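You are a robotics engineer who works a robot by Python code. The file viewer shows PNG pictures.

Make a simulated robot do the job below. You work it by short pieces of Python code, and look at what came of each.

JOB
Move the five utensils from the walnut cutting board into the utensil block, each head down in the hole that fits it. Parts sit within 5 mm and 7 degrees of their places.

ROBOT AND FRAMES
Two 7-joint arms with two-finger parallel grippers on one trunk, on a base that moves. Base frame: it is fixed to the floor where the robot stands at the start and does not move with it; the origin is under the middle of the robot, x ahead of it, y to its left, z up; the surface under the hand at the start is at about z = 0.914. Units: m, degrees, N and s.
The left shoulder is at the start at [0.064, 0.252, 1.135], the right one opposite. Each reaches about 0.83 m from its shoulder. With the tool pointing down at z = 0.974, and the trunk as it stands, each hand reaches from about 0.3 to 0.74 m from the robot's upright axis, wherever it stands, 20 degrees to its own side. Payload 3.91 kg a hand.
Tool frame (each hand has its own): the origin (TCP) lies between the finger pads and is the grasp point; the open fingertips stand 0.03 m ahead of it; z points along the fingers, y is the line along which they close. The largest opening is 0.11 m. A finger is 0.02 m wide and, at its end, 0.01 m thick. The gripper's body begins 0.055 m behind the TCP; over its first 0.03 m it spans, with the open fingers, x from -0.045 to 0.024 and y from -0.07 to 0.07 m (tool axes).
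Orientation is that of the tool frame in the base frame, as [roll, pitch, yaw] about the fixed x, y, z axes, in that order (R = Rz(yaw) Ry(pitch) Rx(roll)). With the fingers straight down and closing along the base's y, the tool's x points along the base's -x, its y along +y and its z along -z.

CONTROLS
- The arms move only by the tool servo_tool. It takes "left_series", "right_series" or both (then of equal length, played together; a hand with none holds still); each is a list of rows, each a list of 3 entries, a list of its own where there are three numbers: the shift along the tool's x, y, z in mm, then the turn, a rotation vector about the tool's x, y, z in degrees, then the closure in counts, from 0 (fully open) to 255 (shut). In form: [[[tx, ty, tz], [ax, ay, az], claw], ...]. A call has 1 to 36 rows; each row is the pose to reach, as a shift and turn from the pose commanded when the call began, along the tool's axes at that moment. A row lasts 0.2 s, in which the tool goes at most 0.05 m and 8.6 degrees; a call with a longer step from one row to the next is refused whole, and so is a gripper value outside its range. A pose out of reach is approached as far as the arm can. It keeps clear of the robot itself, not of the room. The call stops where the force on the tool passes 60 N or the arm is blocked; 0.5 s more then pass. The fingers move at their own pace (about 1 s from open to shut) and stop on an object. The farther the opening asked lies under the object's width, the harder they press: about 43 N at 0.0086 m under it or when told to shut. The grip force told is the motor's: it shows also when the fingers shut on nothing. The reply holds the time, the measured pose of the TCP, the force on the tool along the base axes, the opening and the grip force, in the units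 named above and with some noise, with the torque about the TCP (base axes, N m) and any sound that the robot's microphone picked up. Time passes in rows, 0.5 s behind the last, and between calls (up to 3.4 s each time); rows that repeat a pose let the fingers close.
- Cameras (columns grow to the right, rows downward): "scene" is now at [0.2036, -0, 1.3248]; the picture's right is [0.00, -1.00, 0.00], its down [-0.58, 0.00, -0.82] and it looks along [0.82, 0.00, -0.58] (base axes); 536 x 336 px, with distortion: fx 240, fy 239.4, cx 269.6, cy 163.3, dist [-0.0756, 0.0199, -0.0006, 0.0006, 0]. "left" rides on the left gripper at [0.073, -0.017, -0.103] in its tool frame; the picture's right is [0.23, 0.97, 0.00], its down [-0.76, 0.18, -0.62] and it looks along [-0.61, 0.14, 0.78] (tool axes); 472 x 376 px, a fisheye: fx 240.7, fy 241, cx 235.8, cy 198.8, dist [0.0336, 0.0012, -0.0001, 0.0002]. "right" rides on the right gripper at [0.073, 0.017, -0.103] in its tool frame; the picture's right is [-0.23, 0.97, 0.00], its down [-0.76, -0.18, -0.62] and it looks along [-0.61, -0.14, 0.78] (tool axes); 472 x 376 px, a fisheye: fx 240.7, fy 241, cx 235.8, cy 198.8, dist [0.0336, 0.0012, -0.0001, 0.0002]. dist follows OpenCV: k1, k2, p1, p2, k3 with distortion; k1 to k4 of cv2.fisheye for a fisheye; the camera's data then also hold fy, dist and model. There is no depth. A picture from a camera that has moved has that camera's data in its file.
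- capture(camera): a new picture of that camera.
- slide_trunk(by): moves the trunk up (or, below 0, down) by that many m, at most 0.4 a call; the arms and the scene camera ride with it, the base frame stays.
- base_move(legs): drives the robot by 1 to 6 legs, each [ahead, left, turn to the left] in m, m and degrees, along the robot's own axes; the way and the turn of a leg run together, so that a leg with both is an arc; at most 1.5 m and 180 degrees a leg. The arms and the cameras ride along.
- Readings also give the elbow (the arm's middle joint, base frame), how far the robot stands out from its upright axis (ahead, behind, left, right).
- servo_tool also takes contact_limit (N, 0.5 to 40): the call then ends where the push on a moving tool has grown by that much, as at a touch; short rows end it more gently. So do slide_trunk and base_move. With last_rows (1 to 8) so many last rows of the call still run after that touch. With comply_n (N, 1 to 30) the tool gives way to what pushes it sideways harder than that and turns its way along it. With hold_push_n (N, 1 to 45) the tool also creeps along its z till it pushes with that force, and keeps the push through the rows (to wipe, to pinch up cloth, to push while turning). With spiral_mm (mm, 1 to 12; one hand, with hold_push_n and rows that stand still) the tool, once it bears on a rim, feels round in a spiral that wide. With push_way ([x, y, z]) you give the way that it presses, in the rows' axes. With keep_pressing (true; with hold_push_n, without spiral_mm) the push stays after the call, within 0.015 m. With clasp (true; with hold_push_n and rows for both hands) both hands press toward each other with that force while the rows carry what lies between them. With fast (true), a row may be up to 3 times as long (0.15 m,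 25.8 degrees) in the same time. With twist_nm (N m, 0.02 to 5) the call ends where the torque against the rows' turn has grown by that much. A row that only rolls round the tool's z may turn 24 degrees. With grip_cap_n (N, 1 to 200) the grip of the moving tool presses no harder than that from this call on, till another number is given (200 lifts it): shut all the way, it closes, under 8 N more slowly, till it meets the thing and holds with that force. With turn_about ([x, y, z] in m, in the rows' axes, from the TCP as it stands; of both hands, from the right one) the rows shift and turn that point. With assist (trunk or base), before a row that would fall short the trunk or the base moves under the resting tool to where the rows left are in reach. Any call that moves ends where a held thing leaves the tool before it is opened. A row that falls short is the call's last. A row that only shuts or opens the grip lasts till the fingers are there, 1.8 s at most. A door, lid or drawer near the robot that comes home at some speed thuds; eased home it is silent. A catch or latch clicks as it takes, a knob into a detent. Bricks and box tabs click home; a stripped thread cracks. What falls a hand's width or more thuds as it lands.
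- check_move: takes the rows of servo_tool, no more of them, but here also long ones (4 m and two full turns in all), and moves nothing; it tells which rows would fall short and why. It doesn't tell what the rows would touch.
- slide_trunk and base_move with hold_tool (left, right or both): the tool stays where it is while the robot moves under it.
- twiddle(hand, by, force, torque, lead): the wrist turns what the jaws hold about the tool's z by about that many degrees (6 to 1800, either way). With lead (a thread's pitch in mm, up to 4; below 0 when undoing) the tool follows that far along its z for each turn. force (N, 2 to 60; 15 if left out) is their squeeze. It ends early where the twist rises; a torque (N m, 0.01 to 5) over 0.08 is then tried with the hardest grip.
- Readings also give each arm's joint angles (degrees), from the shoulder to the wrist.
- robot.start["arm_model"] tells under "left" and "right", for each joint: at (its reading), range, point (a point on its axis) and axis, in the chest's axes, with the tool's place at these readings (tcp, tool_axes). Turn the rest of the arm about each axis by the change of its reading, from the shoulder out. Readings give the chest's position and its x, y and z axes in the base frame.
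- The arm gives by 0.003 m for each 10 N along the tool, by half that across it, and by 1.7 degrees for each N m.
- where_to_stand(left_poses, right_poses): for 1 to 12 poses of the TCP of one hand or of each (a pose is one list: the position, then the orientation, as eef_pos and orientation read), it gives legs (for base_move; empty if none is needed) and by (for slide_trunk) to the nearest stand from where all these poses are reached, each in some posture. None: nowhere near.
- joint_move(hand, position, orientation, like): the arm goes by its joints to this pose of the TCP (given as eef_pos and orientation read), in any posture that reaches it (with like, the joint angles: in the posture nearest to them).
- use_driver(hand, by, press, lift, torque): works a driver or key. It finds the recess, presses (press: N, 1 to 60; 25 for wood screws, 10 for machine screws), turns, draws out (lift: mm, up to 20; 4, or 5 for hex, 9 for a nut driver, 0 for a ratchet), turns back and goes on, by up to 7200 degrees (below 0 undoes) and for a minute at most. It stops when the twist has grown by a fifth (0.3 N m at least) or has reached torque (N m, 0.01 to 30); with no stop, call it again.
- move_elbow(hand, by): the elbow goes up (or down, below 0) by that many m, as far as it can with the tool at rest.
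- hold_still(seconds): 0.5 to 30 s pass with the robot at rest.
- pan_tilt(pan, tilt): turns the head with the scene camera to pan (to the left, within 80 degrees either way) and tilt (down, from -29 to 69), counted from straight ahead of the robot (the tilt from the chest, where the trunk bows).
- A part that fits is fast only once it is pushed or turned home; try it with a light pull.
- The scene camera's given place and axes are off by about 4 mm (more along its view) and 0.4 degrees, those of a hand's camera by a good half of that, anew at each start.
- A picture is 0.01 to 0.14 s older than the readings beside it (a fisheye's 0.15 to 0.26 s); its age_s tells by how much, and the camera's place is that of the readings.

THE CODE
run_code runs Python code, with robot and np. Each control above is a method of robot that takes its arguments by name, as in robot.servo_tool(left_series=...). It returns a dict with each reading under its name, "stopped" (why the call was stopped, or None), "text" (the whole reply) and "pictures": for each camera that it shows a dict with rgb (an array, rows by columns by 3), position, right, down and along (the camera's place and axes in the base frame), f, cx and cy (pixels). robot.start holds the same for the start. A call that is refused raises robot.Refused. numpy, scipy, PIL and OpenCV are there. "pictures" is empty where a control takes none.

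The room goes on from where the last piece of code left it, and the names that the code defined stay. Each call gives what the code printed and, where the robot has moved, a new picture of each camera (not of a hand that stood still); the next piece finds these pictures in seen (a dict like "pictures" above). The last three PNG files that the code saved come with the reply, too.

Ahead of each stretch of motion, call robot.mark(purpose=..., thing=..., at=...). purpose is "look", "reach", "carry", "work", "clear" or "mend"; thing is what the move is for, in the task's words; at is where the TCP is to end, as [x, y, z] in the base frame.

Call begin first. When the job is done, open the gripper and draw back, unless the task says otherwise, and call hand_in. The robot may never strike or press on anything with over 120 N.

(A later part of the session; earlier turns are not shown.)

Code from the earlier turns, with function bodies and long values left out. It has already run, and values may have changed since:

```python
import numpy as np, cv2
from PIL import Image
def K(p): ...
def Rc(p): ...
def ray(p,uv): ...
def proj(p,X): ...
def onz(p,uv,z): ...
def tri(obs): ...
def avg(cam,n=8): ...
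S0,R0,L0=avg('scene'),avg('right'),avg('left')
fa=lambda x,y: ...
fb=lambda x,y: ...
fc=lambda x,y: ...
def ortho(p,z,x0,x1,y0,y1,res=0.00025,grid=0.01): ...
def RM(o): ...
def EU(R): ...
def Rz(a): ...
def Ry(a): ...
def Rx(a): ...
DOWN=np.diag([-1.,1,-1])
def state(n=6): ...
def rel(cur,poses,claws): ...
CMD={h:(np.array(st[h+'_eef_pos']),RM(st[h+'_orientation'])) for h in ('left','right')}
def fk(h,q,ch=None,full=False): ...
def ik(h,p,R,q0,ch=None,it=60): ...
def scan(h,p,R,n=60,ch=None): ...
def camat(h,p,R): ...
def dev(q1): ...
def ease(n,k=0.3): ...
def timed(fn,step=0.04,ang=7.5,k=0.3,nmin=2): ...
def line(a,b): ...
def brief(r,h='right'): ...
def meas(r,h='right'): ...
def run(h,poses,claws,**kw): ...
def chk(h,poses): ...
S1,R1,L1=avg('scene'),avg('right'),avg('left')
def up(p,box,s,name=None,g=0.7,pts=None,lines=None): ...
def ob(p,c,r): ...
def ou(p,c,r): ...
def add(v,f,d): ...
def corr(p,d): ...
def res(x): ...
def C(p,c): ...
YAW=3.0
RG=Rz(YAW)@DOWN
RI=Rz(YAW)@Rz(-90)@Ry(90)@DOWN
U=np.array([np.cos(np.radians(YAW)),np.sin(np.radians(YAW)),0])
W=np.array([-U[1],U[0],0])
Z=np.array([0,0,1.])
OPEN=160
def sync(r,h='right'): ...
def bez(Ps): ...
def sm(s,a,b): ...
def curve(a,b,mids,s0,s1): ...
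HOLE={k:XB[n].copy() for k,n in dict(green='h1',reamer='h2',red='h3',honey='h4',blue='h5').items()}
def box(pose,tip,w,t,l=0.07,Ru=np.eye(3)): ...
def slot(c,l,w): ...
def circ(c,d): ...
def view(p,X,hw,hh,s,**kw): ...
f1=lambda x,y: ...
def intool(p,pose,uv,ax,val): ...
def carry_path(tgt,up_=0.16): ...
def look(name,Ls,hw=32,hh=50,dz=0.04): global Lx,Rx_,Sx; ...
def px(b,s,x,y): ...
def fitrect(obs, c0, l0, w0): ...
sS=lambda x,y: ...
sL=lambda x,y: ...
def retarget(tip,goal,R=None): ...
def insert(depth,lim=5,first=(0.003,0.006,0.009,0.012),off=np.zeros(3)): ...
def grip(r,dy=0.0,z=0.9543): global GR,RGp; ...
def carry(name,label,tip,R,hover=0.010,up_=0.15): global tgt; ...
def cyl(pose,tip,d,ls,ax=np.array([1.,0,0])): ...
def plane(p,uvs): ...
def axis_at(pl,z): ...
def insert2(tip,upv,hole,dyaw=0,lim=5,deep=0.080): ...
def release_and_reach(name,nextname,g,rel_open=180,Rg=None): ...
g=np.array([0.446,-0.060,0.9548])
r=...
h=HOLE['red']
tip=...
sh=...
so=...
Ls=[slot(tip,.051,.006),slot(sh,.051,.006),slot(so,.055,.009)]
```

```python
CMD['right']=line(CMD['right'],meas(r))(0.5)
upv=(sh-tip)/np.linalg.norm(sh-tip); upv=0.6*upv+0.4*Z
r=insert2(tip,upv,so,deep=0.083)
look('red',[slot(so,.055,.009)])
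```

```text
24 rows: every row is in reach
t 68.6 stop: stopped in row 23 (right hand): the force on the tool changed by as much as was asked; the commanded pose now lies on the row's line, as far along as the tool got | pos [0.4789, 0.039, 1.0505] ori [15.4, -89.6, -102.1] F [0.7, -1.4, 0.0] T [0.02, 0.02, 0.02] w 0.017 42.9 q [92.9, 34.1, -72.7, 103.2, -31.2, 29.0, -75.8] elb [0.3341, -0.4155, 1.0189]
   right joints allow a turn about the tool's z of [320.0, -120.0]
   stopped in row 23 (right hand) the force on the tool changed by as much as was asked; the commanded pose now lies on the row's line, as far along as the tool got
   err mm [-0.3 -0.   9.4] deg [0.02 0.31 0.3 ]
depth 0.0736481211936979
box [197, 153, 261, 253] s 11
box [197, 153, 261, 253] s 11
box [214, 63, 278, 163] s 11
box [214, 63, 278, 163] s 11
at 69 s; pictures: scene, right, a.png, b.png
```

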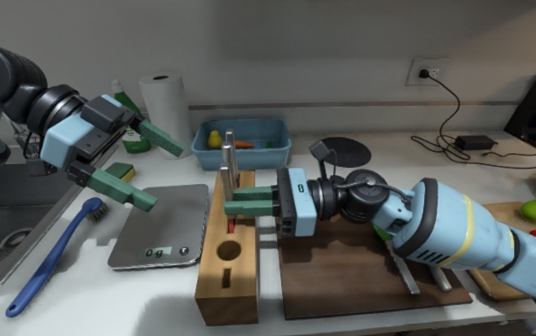

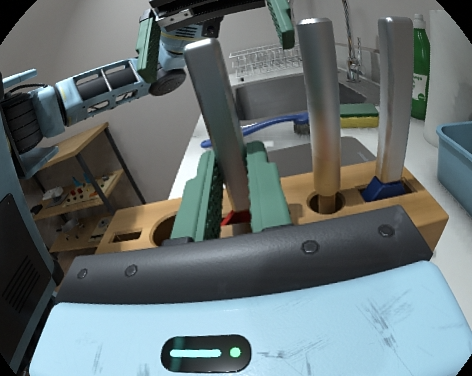

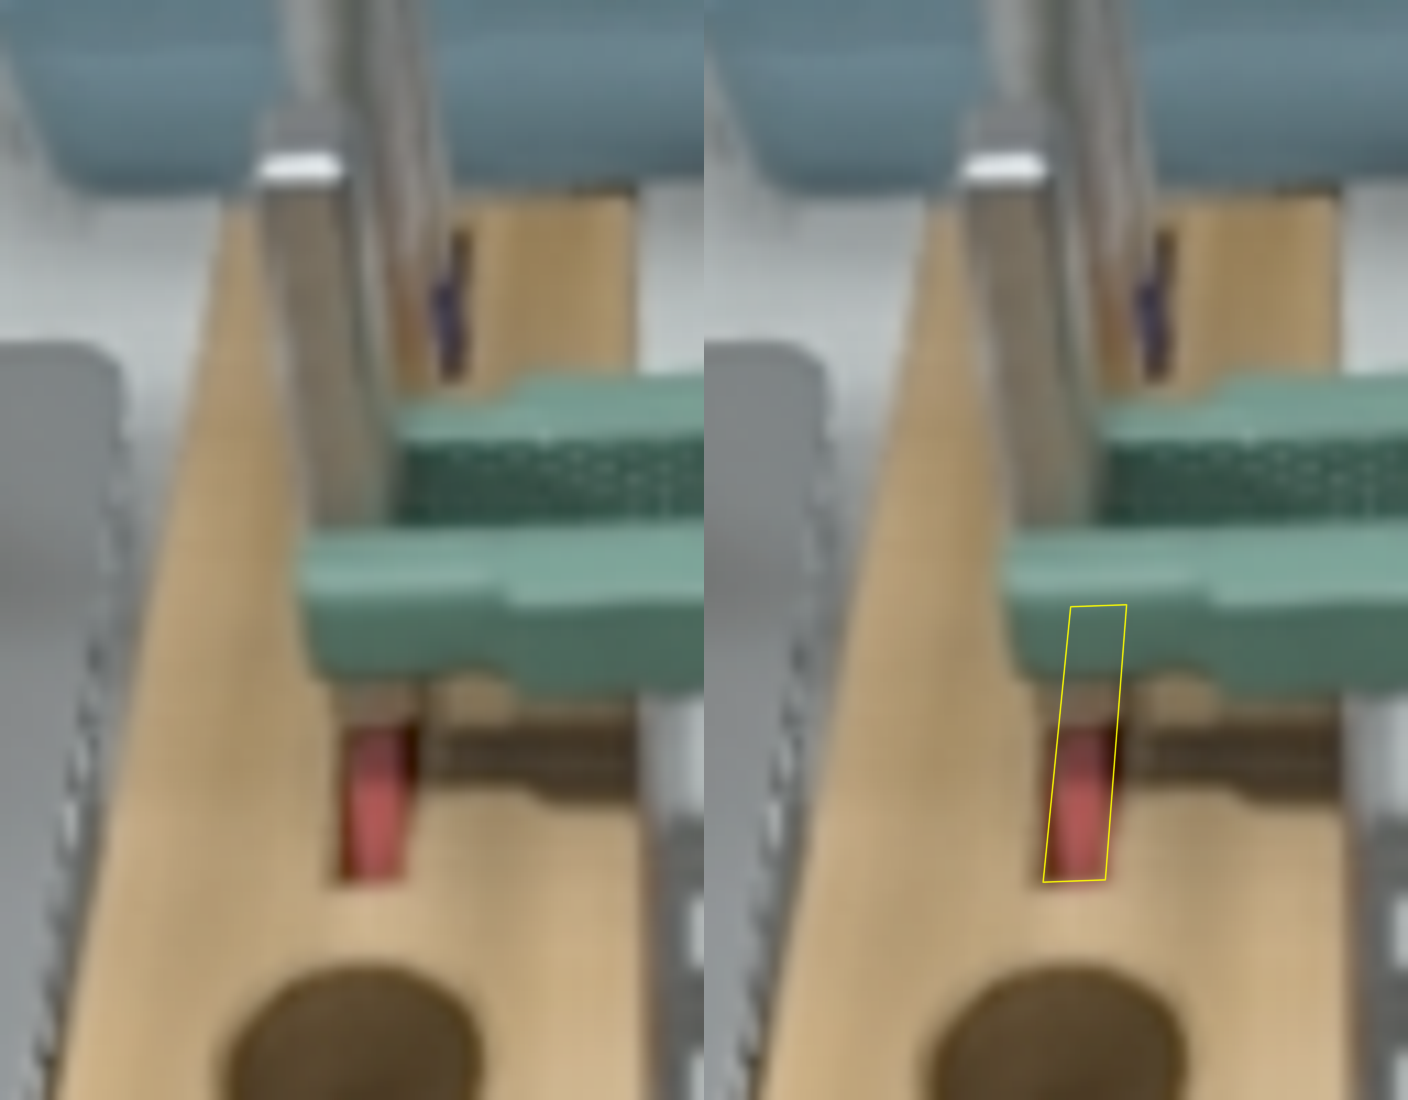

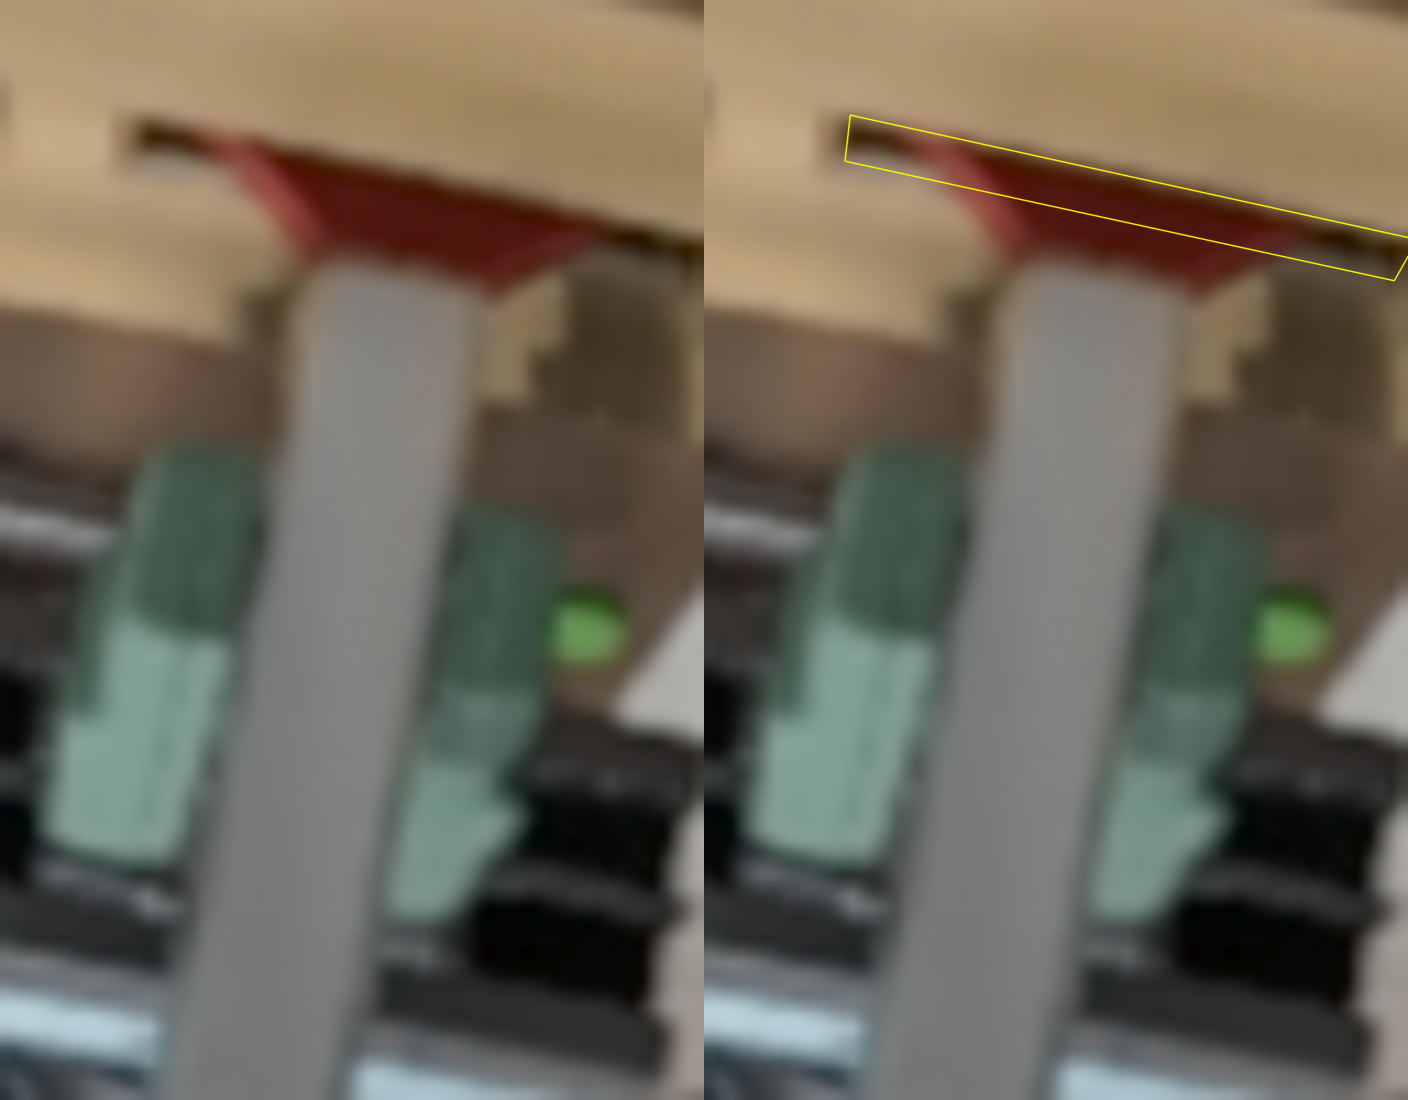

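```python
CMD['right']=(CMD['right'][0],line(CMD['right'],meas(r))(0.5)[1])
g=np.array([0.454,-0.2324,0.9548])
r=release_and_reach('red spatula','green spreader',g)
```

```text
26 rows: every row is in reach
least clearance to block 0.03106211894097477
t 69.2 stop: None | pos [0.4788, 0.0389, 1.0505] ori [16.5, -89.6, -103.5] F [-0.2, -0.6, 0.1] T [0.02, -0.01, -0.01] w 0.0317 0.0 q [92.9, 34.1, -72.7, 103.2, -31.3, 29.0, -75.8] elb [0.3341, -0.4155, 1.0189]
   left_mean force [0.18, 0.18, 0.01]
   right_mean force [0.14, -0.2, 0.21]
   right joints allow a turn about the tool's z of [320.0, -120.0]
   err mm [-0.4 -0.1  0. ] deg [ 0.01  0.15 -0.15]
t 74.6 stop: None | pos [0.4525, -0.2309, 0.957] ori [179.9, -0.1, -177.3] F [0.5, -0.2, 0.0] T [0.01, 0.03, 0.02] w 0.0407 0.1 q [112.0, 51.6, -80.8, 116.4, -90.5, 96.0, -118.2] elb [0.2956, -0.4929, 1.1179]
   right joints allow a turn about the tool's z of [290.0, -50.0]
   err mm [-1.5  1.5 -0.8] deg [ 0.09  0.1  -0.3 ]
at 75 s; pictures: scene, right
```

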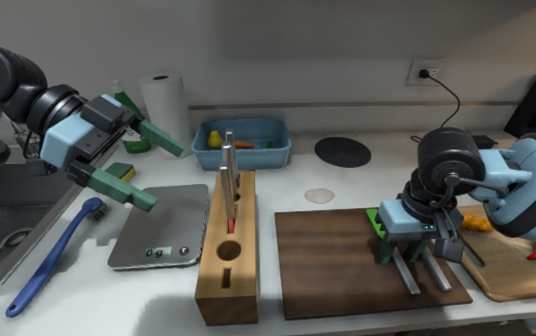

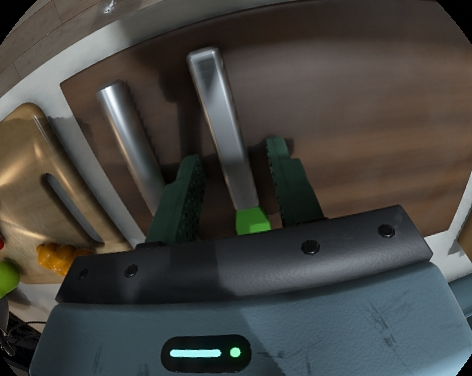

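```python
r=grip(r,dy=0.0,z=0.9545)
if 0.013<r['right_grip_width']<0.022:
    TIP=np.array([-0.1195,0,0.022])
    r=carry('green','green spreader',TIP,RI,up_=0.16)
    look('green',box(meas(r),TIP,0.025,0.006,l=0.0645)+[slot(HOLE['green'],0.030,0.010)])
```

```text
t 75.7 stop: None | pos [0.4524, -0.2317, 0.9548] ori [179.8, -0.1, -176.9] F [-0.1, 1.0, -0.9] T [0.0, 0.02, 0.01] w 0.017 42.4 q [111.7, 51.6, -80.9, 116.4, -90.9, 95.7, -118.7] elb [0.2931, -0.4951, 1.1129]
   left_mean force [0.14, 0.05, -0.21]
   right_mean force [0.09, 0.15, -0.06]
   right joints allow a turn about the tool's z of [290.0, -50.0]
   err mm [-0.1 -0.8  0.3] deg [0.19 0.11 0.1 ]
lowest tip near block 1.0178139335763174 lowest tip after start 0.9540857460990887
30 rows: every row is in reach
t 82.0 stop: None | pos [0.3764, 0.0347, 1.1389] ori [16.2, -89.8, -103.1] F [-0.4, -0.4, -1.4] T [0.02, 0.01, 0.0] w 0.017 43.0 q [108.6, 42.6, -79.6, 127.6, -42.0, 11.4, -49.7] elb [0.3277, -0.4557, 1.0955]
   right joints allow a turn about the tool's z of [330.0, -150.0]
   err mm [-1.  -0.2  1.6] deg [ 0.19 -0.05  0.1 ]
box [191, 211, 255, 311] s 11
box [191, 211, 255, 311] s 11
box [116, 48, 180, 148] s 11
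box [116, 48, 180, 148] s 11
at 82 s; pictures: scene, right, a.png, b.png
```

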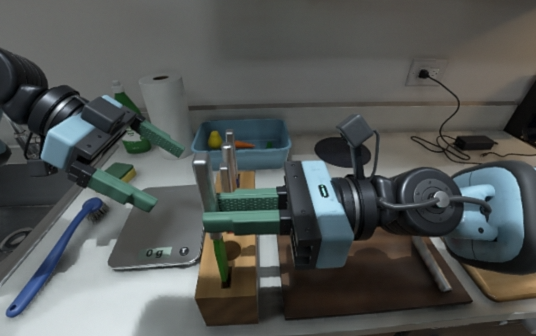

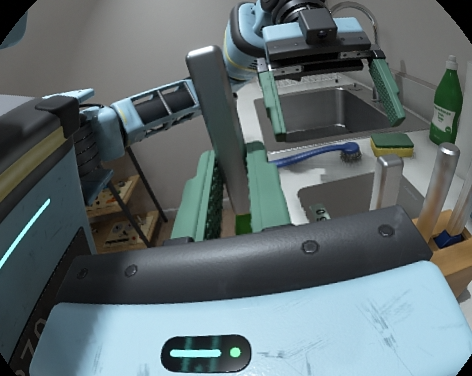

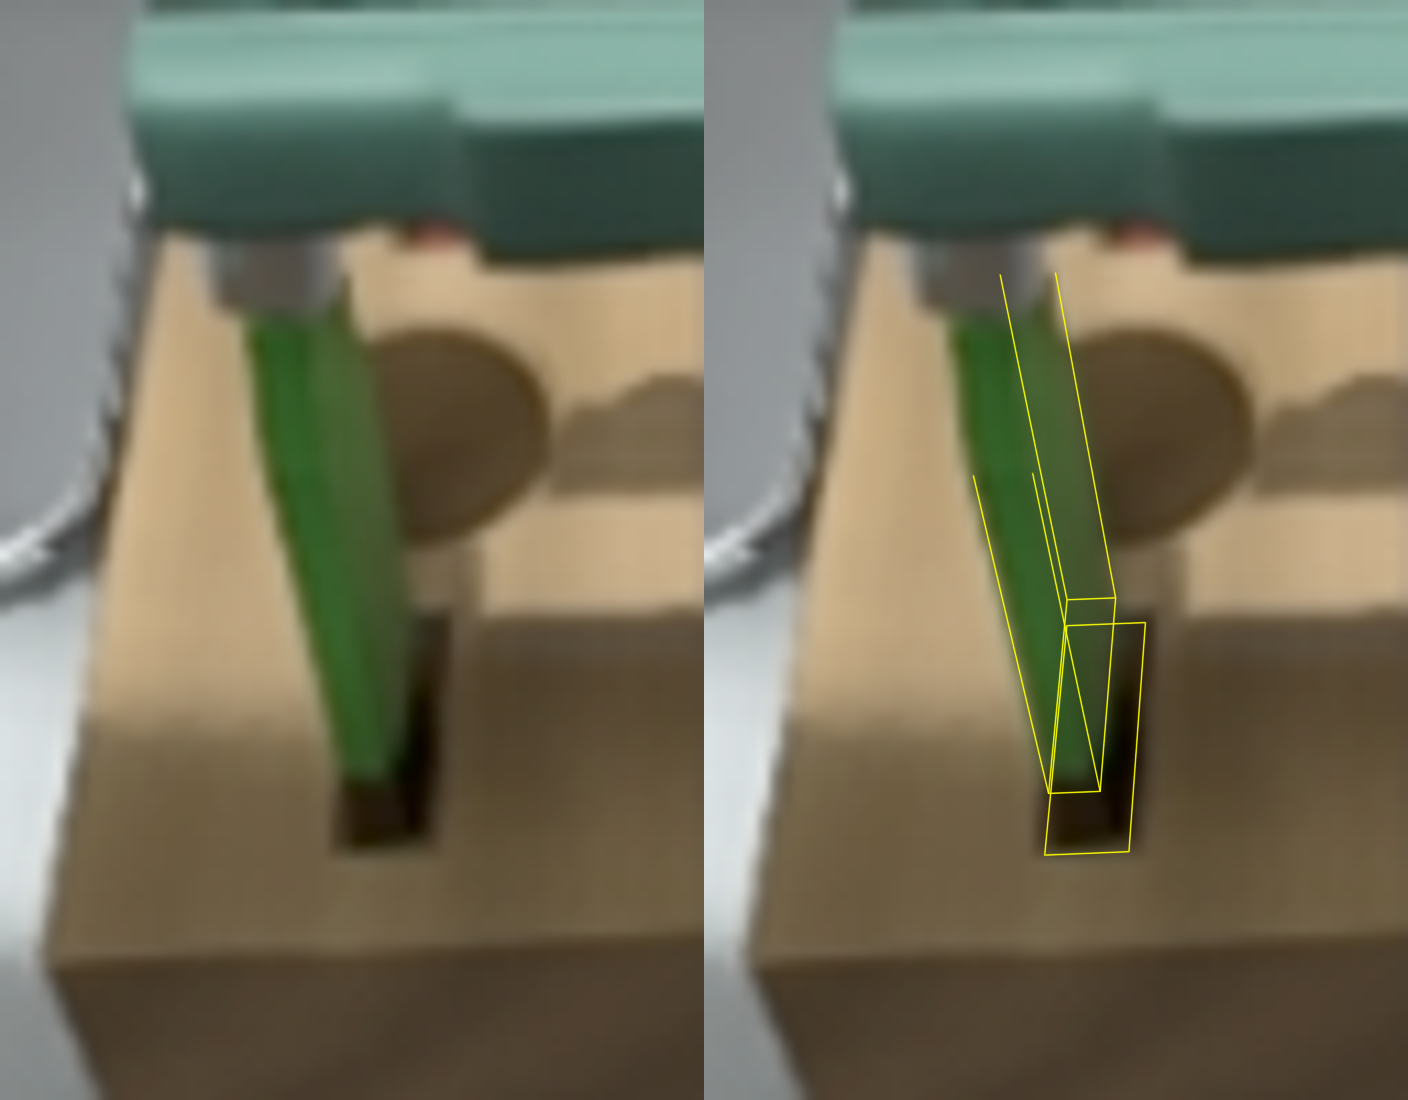

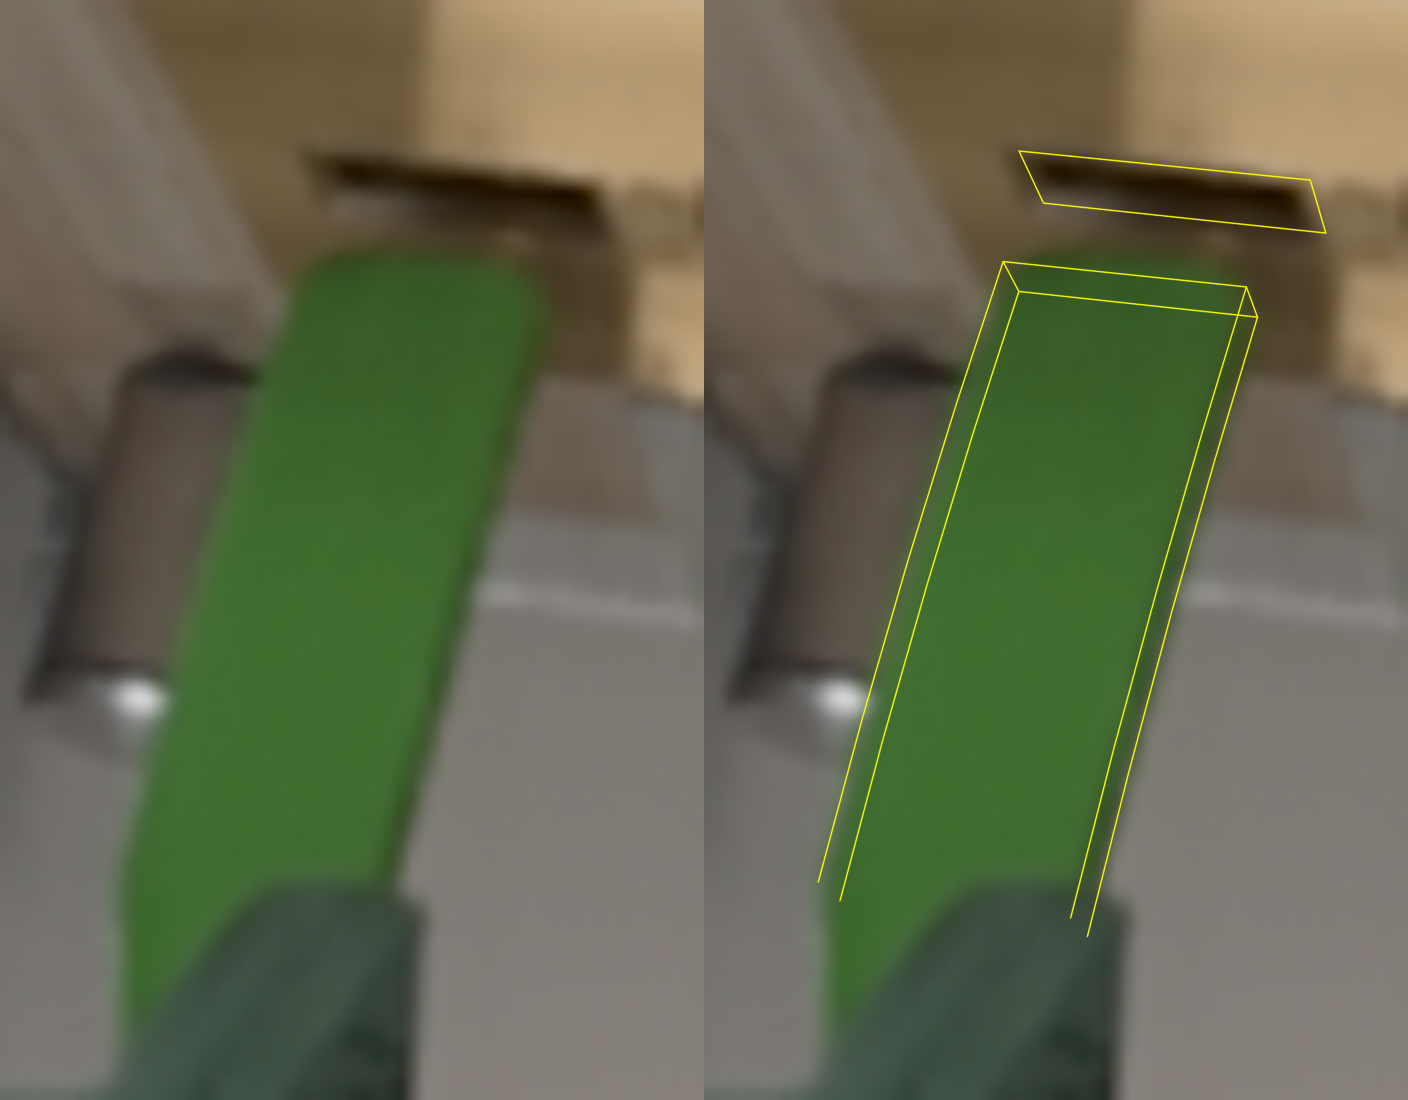

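```python
bs,bl=(191,211),(116,48); h=HOLE['green']
tip=fitrect([(Lx,(-1,1),sL(310,238)),(Lx,(1,1),sL(545,263)),(Lx,(1,-1),sL(560,295)),(Sx,(-1,1),sS(342,800)),(Sx,(-1,-1),sS(393,798))],h,0.025,0.006)
sh=fitrect([(Lx,(-1,1),sL(119,862)),(Lx,(1,-1),sL(390,915)),(Sx,(-1,1),sS(268,482)),(Sx,(-1,-1),sS(324,480))],h,0.025,0.006)
so=fitrect([(Lx,(-1,1),sL(308,150)),(Lx,(1,1),sL(603,181)),(Lx,(-1,-1),sL(332,206)),(Lx,(1,-1),sL(618,232)),(Sx,(-1,1),sS(336,852)),(Sx,(-1,-1),sS(434,850)),(Sx,(1,-1),sS(450,616))],h,0.030,0.010)
print('tip-slot',(tip-so)*1000,(sh-so)*1000,'axis',np.degrees((sh-tip)/np.linalg.norm(sh-tip)))
if np.hypot(*(tip-so)[:2])<0.003:
    CMD['right']=line(CMD['right'],meas(r))(0.5)
    upv=(sh-tip)/np.linalg.norm(sh-tip); upv=0.6*upv+0.4*Z
    r_=insert2(tip,upv,so,deep=0.083)
    if r_: r=r_; look('green',[slot(so,.030,.010)])
```

```text
[0.3755 0.0576 1.0171 0.0245 0.0061] rms 0.0981141431890545
[0.3756 0.0574 1.0821 0.0251 0.0057] rms 0.05333752502081458
[0.3761 0.0567 1.0081 0.0303 0.0111] rms 0.2952615122204261
tip-slot [-0.5961  0.9244  9.023 ] [-0.5032  0.741  74.0283] axis [ 0.0819 -0.1616 57.2955]
24 rows: every row is in reach
t 87.2 stop: stopped in row 23 (right hand): the force on the tool changed by as much as was asked; the commanded pose now lies on the row's line, as far along as the tool got | pos [0.3774, 0.0328, 1.0547] ori [23.2, -89.8, -110.2] F [0.0, -1.0, 0.4] T [0.05, -0.02, -0.02] w 0.017 42.8 q [91.8, 42.0, -76.9, 125.7, -46.2, 14.4, -60.7] elb [0.3092, -0.4528, 1.024]
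   right joints allow a turn about the tool's z of [340.0, -130.0]
   stopped in row 23 (right hand) the force on the tool changed by as much as was asked; the commanded pose now lies on the row's line, as far along as the tool got
   err mm [-0.  -1.3  8.6] deg [ 0.19  0.   -0.05]
depth 0.07442360516699953
box [191, 211, 255, 311] s 11
box [191, 211, 255, 311] s 11
box [116, 47, 180, 147] s 11
box [116, 47, 180, 147] s 11
at 87 s; pictures: scene, right, a.png, b.png
```

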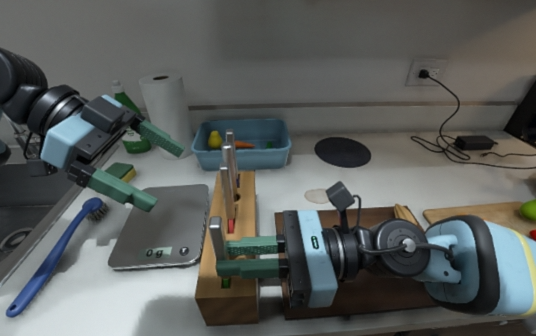

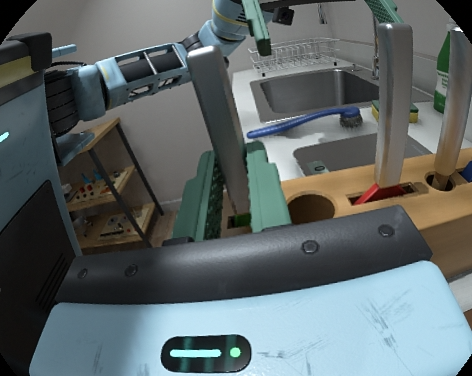

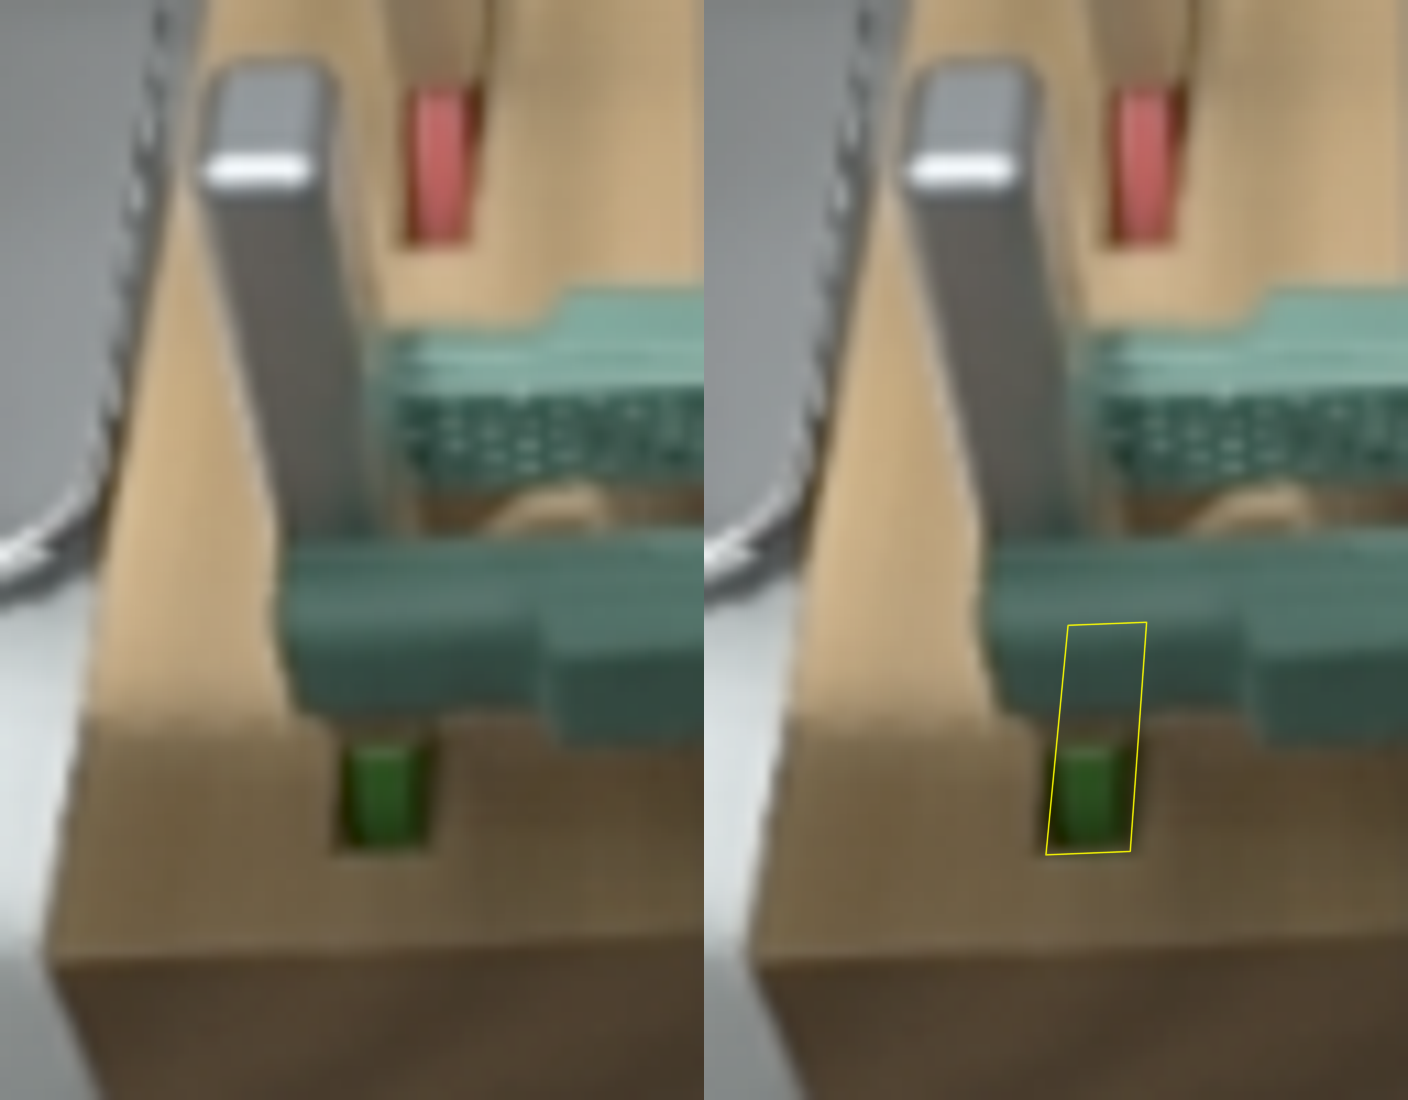

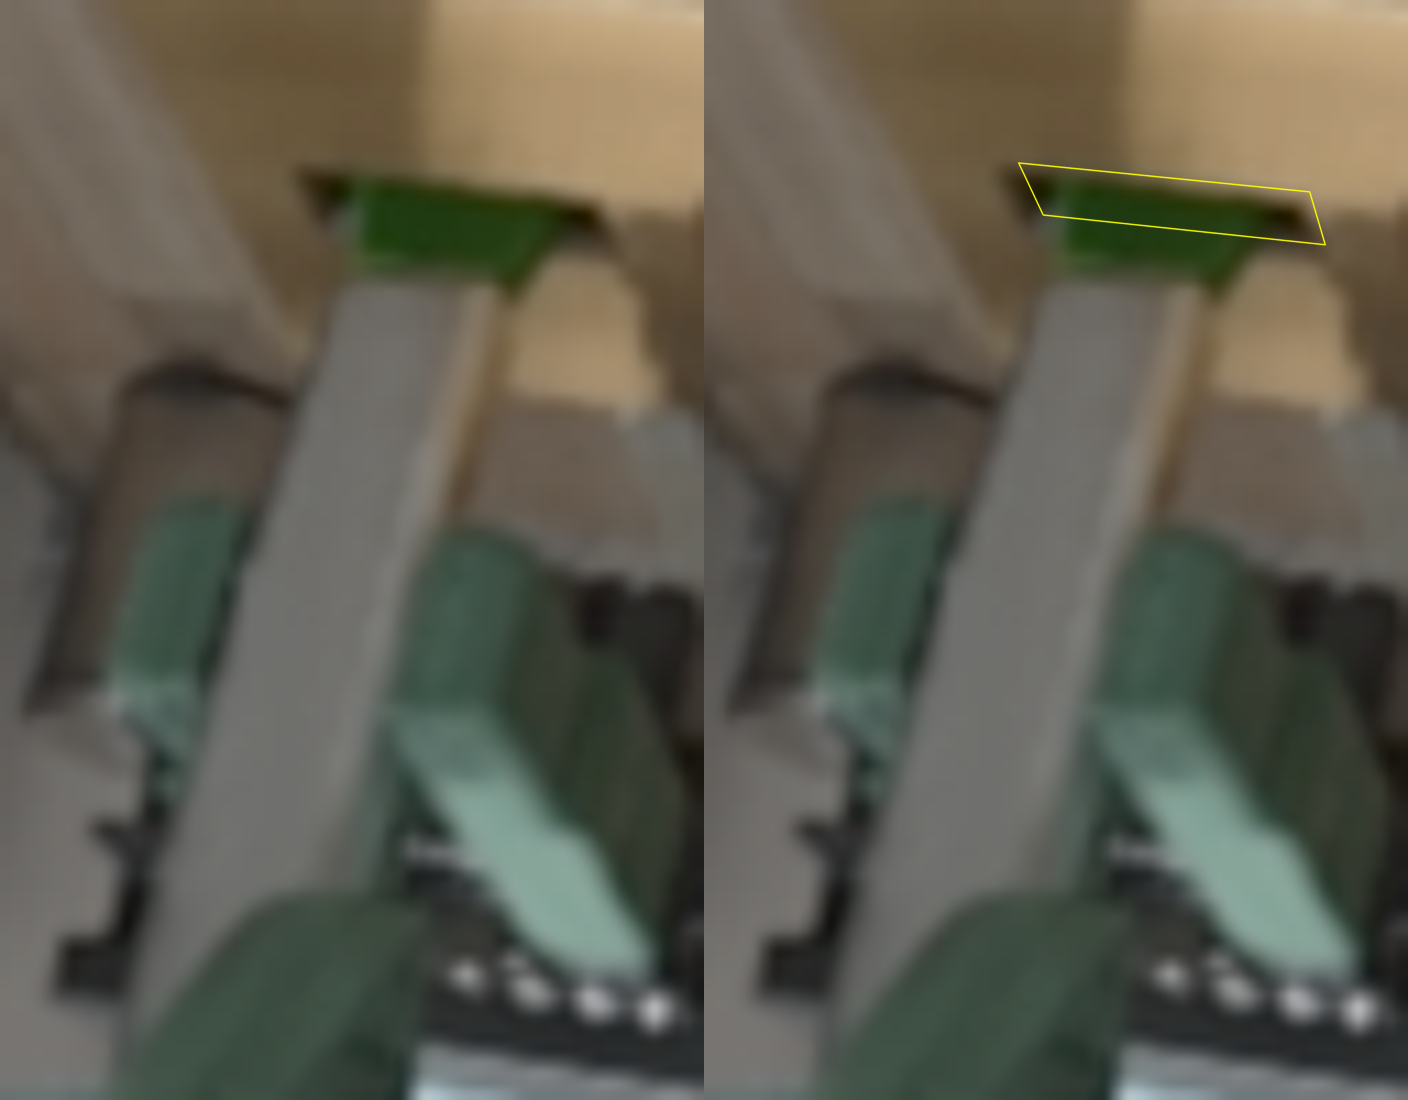

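```python
CMD['right']=(CMD['right'][0]-0.0007*W,line(CMD['right'],meas(r))(0.5)[1])
tp,e=tri([(C(R1,'right'),proj(C(R1,'right'),(0.62-128*.00025,-1163*.00025,0.93))[0]),(C(S0,'scene'),proj(C(S0,'scene'),(0.62-120*.00025,-1178*.00025,0.93))[0]),(C(L1,'left'),px((110,0),5,768,657))]); print('reamer tip',tp,e)
RGr=Rz(YAW)@Ry(-3.2)@DOWN
g=np.array([0.456,-0.2875,0.956])
r=release_and_reach('green spreader','citrus reamer',g,Rg=RGr)
```

```text
reamer tip [ 0.5739 -0.2829  0.9446] [[0.0, -1.4], [0.1, 0.6], [0.8, 1.1]]
26 rows: every row is in reach
least clearance to block 0.03531022094561842
t 87.8 stop: None | pos [0.3776, 0.0329, 1.0551] ori [164.3, -89.7, 108.7] F [-0.5, 0.4, 0.5] T [-0.01, -0.02, 0.02] w 0.0318 0.1 q [92.8, 42.1, -77.7, 125.8, -46.4, 14.2, -60.1] elb [0.313, -0.4525, 1.0294]
   left_mean force [0.13, 0.07, -0.15]
   right_mean force [-0.28, -0.13, 0.42]
   right joints allow a turn about the tool's z of [340.0, -130.0]
   err mm [ 0.1 -0.5  0.4] deg [-0.38 -0.03 -0.03]
t 93.0 stop: None | pos [0.4575, -0.2874, 0.9591] ori [179.9, 3.2, -176.9] F [-0.4, -0.8, 0.1] T [0.0, 0.0, 0.0] w 0.0404 0.0 q [107.4, 60.2, -75.6, 117.4, -94.1, 95.5, -126.8] elb [0.2535, -0.5291, 1.1101]
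   right joints allow a turn about the tool's z of [300.0, -40.0]
   err mm [1.5 0.1 0.1] deg [0.1  0.01 0.11]
at 93 s; pictures: scene, right
```

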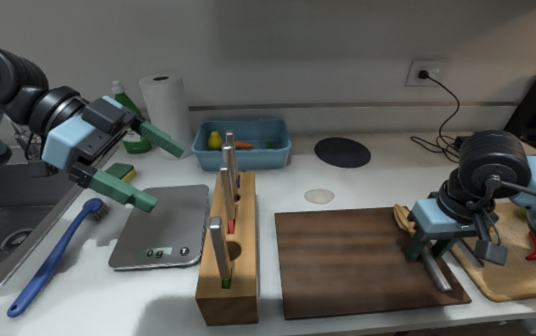

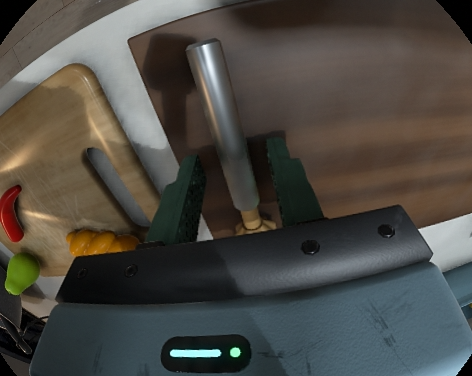

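```python
sync(r); p=CMD['right'][0].copy(); p[2]=0.9562
r=run('right',[(p,RGr)]*4,[OPEN+20,255,255,255])
TIP=np.array([-0.116,0,0.016])
a=CMD['right']; t_=(HOLE['reamer']+0.01*Z-RI@TIP,RI); f=curve(a,t_,[a[0]+0.16*Z,t_[0]+0.045*Z-0.07*W],0.03,0.95)
mc=1
for s_ in np.linspace(0,1,100):
    pp,RR=f(s_)
    for l in (0,0.03,0.06,0.1):
        q=pp+RR@(TIP+[l,0,0])
        for k in ('green','red','honey'): mc=min(mc,np.hypot(*(q-HOLE[k])[:2])-0.0175-0.010)
print('clearance to neighbours',mc)
if 0.013<r['right_grip_width']<0.022 and mc>0.01:
    r=carry('reamer','citrus reamer',TIP,RI,up_=0.16)
    look('reamer',cyl(meas(r),TIP,0.034,(0.045,))+cyl(meas(r),TIP,0.004,(0,))+cyl(meas(r),TIP,0.018,(0.082,))+[circ(HOLE['reamer'],0.037)])
```

```text
t 94.1 stop: None | pos [0.4571, -0.2864, 0.9586] ori [-179.5, 3.2, -176.9] F [0.3, -1.2, 1.8] T [-0.01, -0.05, 0.0] w 0.0165 42.6 q [107.3, 59.8, -75.9, 117.5, -94.6, 95.8, -126.5] elb [0.256, -0.5243, 1.1098]
   left_mean force [0.05, -0.06, 0.08]
   right_mean force [0.04, -0.61, 1.66]
   right joints allow a turn about the tool's z of [300.0, -40.0]
   err mm [-0.4  1.   2.4] deg [-0.5  -0.03  0.07]
clearance to neighbours 0.017064397296624914
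lowest tip near block 1.0175307243167215 lowest tip after start 0.9674350868035839
31 rows: every row is in reach
t 100.4 stop: None | pos [0.4202, 0.0443, 1.1313] ori [159.8, -89.8, 113.3] F [0.3, 0.3, -1.5] T [-0.05, -0.02, 0.0] w 0.0165 43.0 q [103.4, 38.1, -74.0, 117.9, -42.8, 19.3, -51.9] elb [0.3377, -0.4346, 1.0734]
   right joints allow a turn about the tool's z of [320.0, -140.0]
   err mm [-1.4  1.5 -2.2] deg [-0.18 -0.08  0.1 ]
box [194, 183, 258, 283] s 11
box [194, 183, 258, 283] s 11
box [158, 53, 222, 153] s 11
box [158, 53, 222, 153] s 11
at 100 s; pictures: scene, right, a.png, b.png
```

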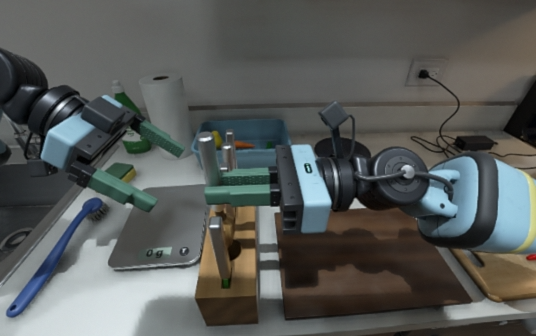

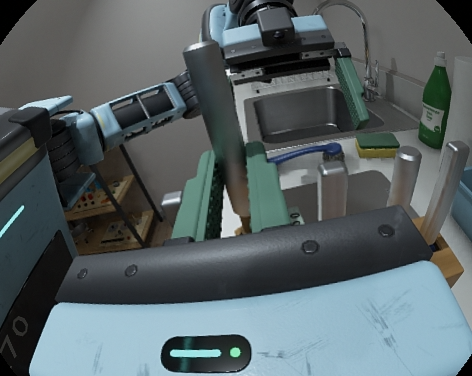

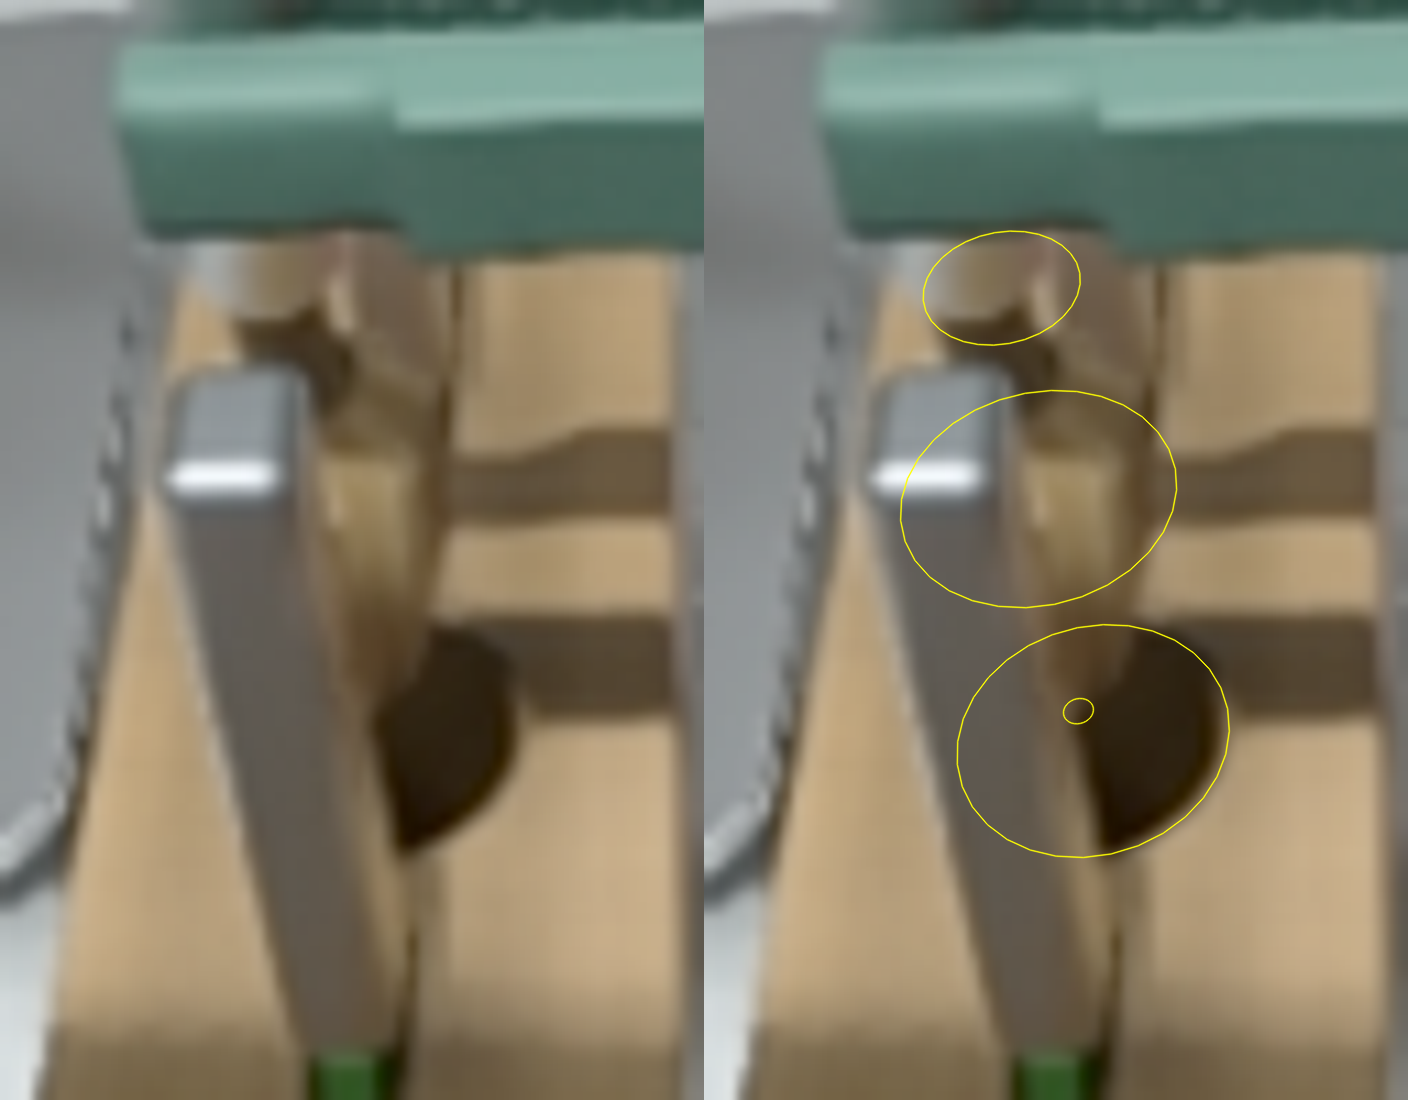

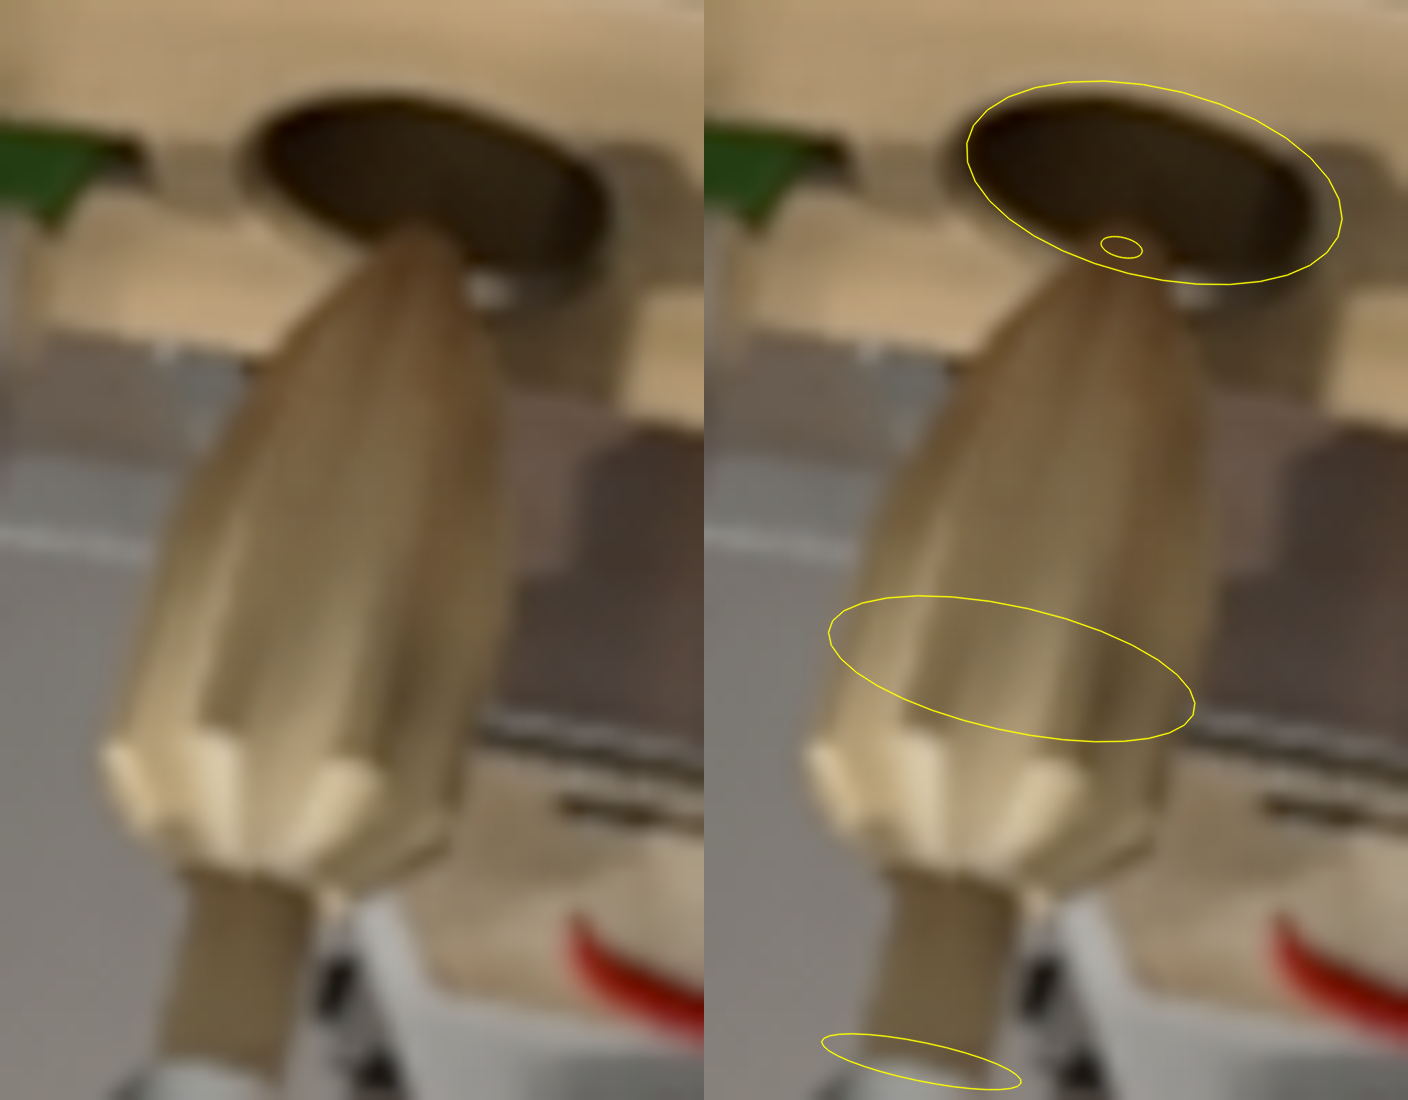

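```python
bs,bl=(194,183),(158,53)
pl=[plane(Lx,[sL(*q) for q in ((425,235),(310,670),(252,900),(222,1060))]),plane(Sx,[sS(*q) for q in ((378,705),(265,260))]+[np.array([204.5,135])])]
hc,e=tri([(Lx,sL(434,190)),(Sx,sS(387,741))]); print(hc,e,HOLE['reamer'])
for z in (1.015,1.06,1.13,1.2): print(z,(axis_at(pl,z)-hc)*1000)
Ls=[circ(axis_at(pl,z),d) for z,d in ((1.015,.004),(1.065,.034),(1.098,.018),(1.16,.018),(1.201,.018))]
Image.fromarray(np.hstack([up(Sx,(185,125,255,260),8),up(Sx,(185,125,255,260),8,lines=Ls)])).save('a.png')
```

```text
[0.4195 0.0589 1.0082] [[0.0, 0.0], [-0.0, 0.0]] [0.4208 0.0588 1.0075]
1.015 [0.3723 1.401  6.8429]
1.06 [ 0.3275  2.4128 51.8429]
1.13 [  0.2579   3.9867 121.8429]
1.2 [  0.1882   5.5606 191.8429]
at 100 s; pictures: a.png
```

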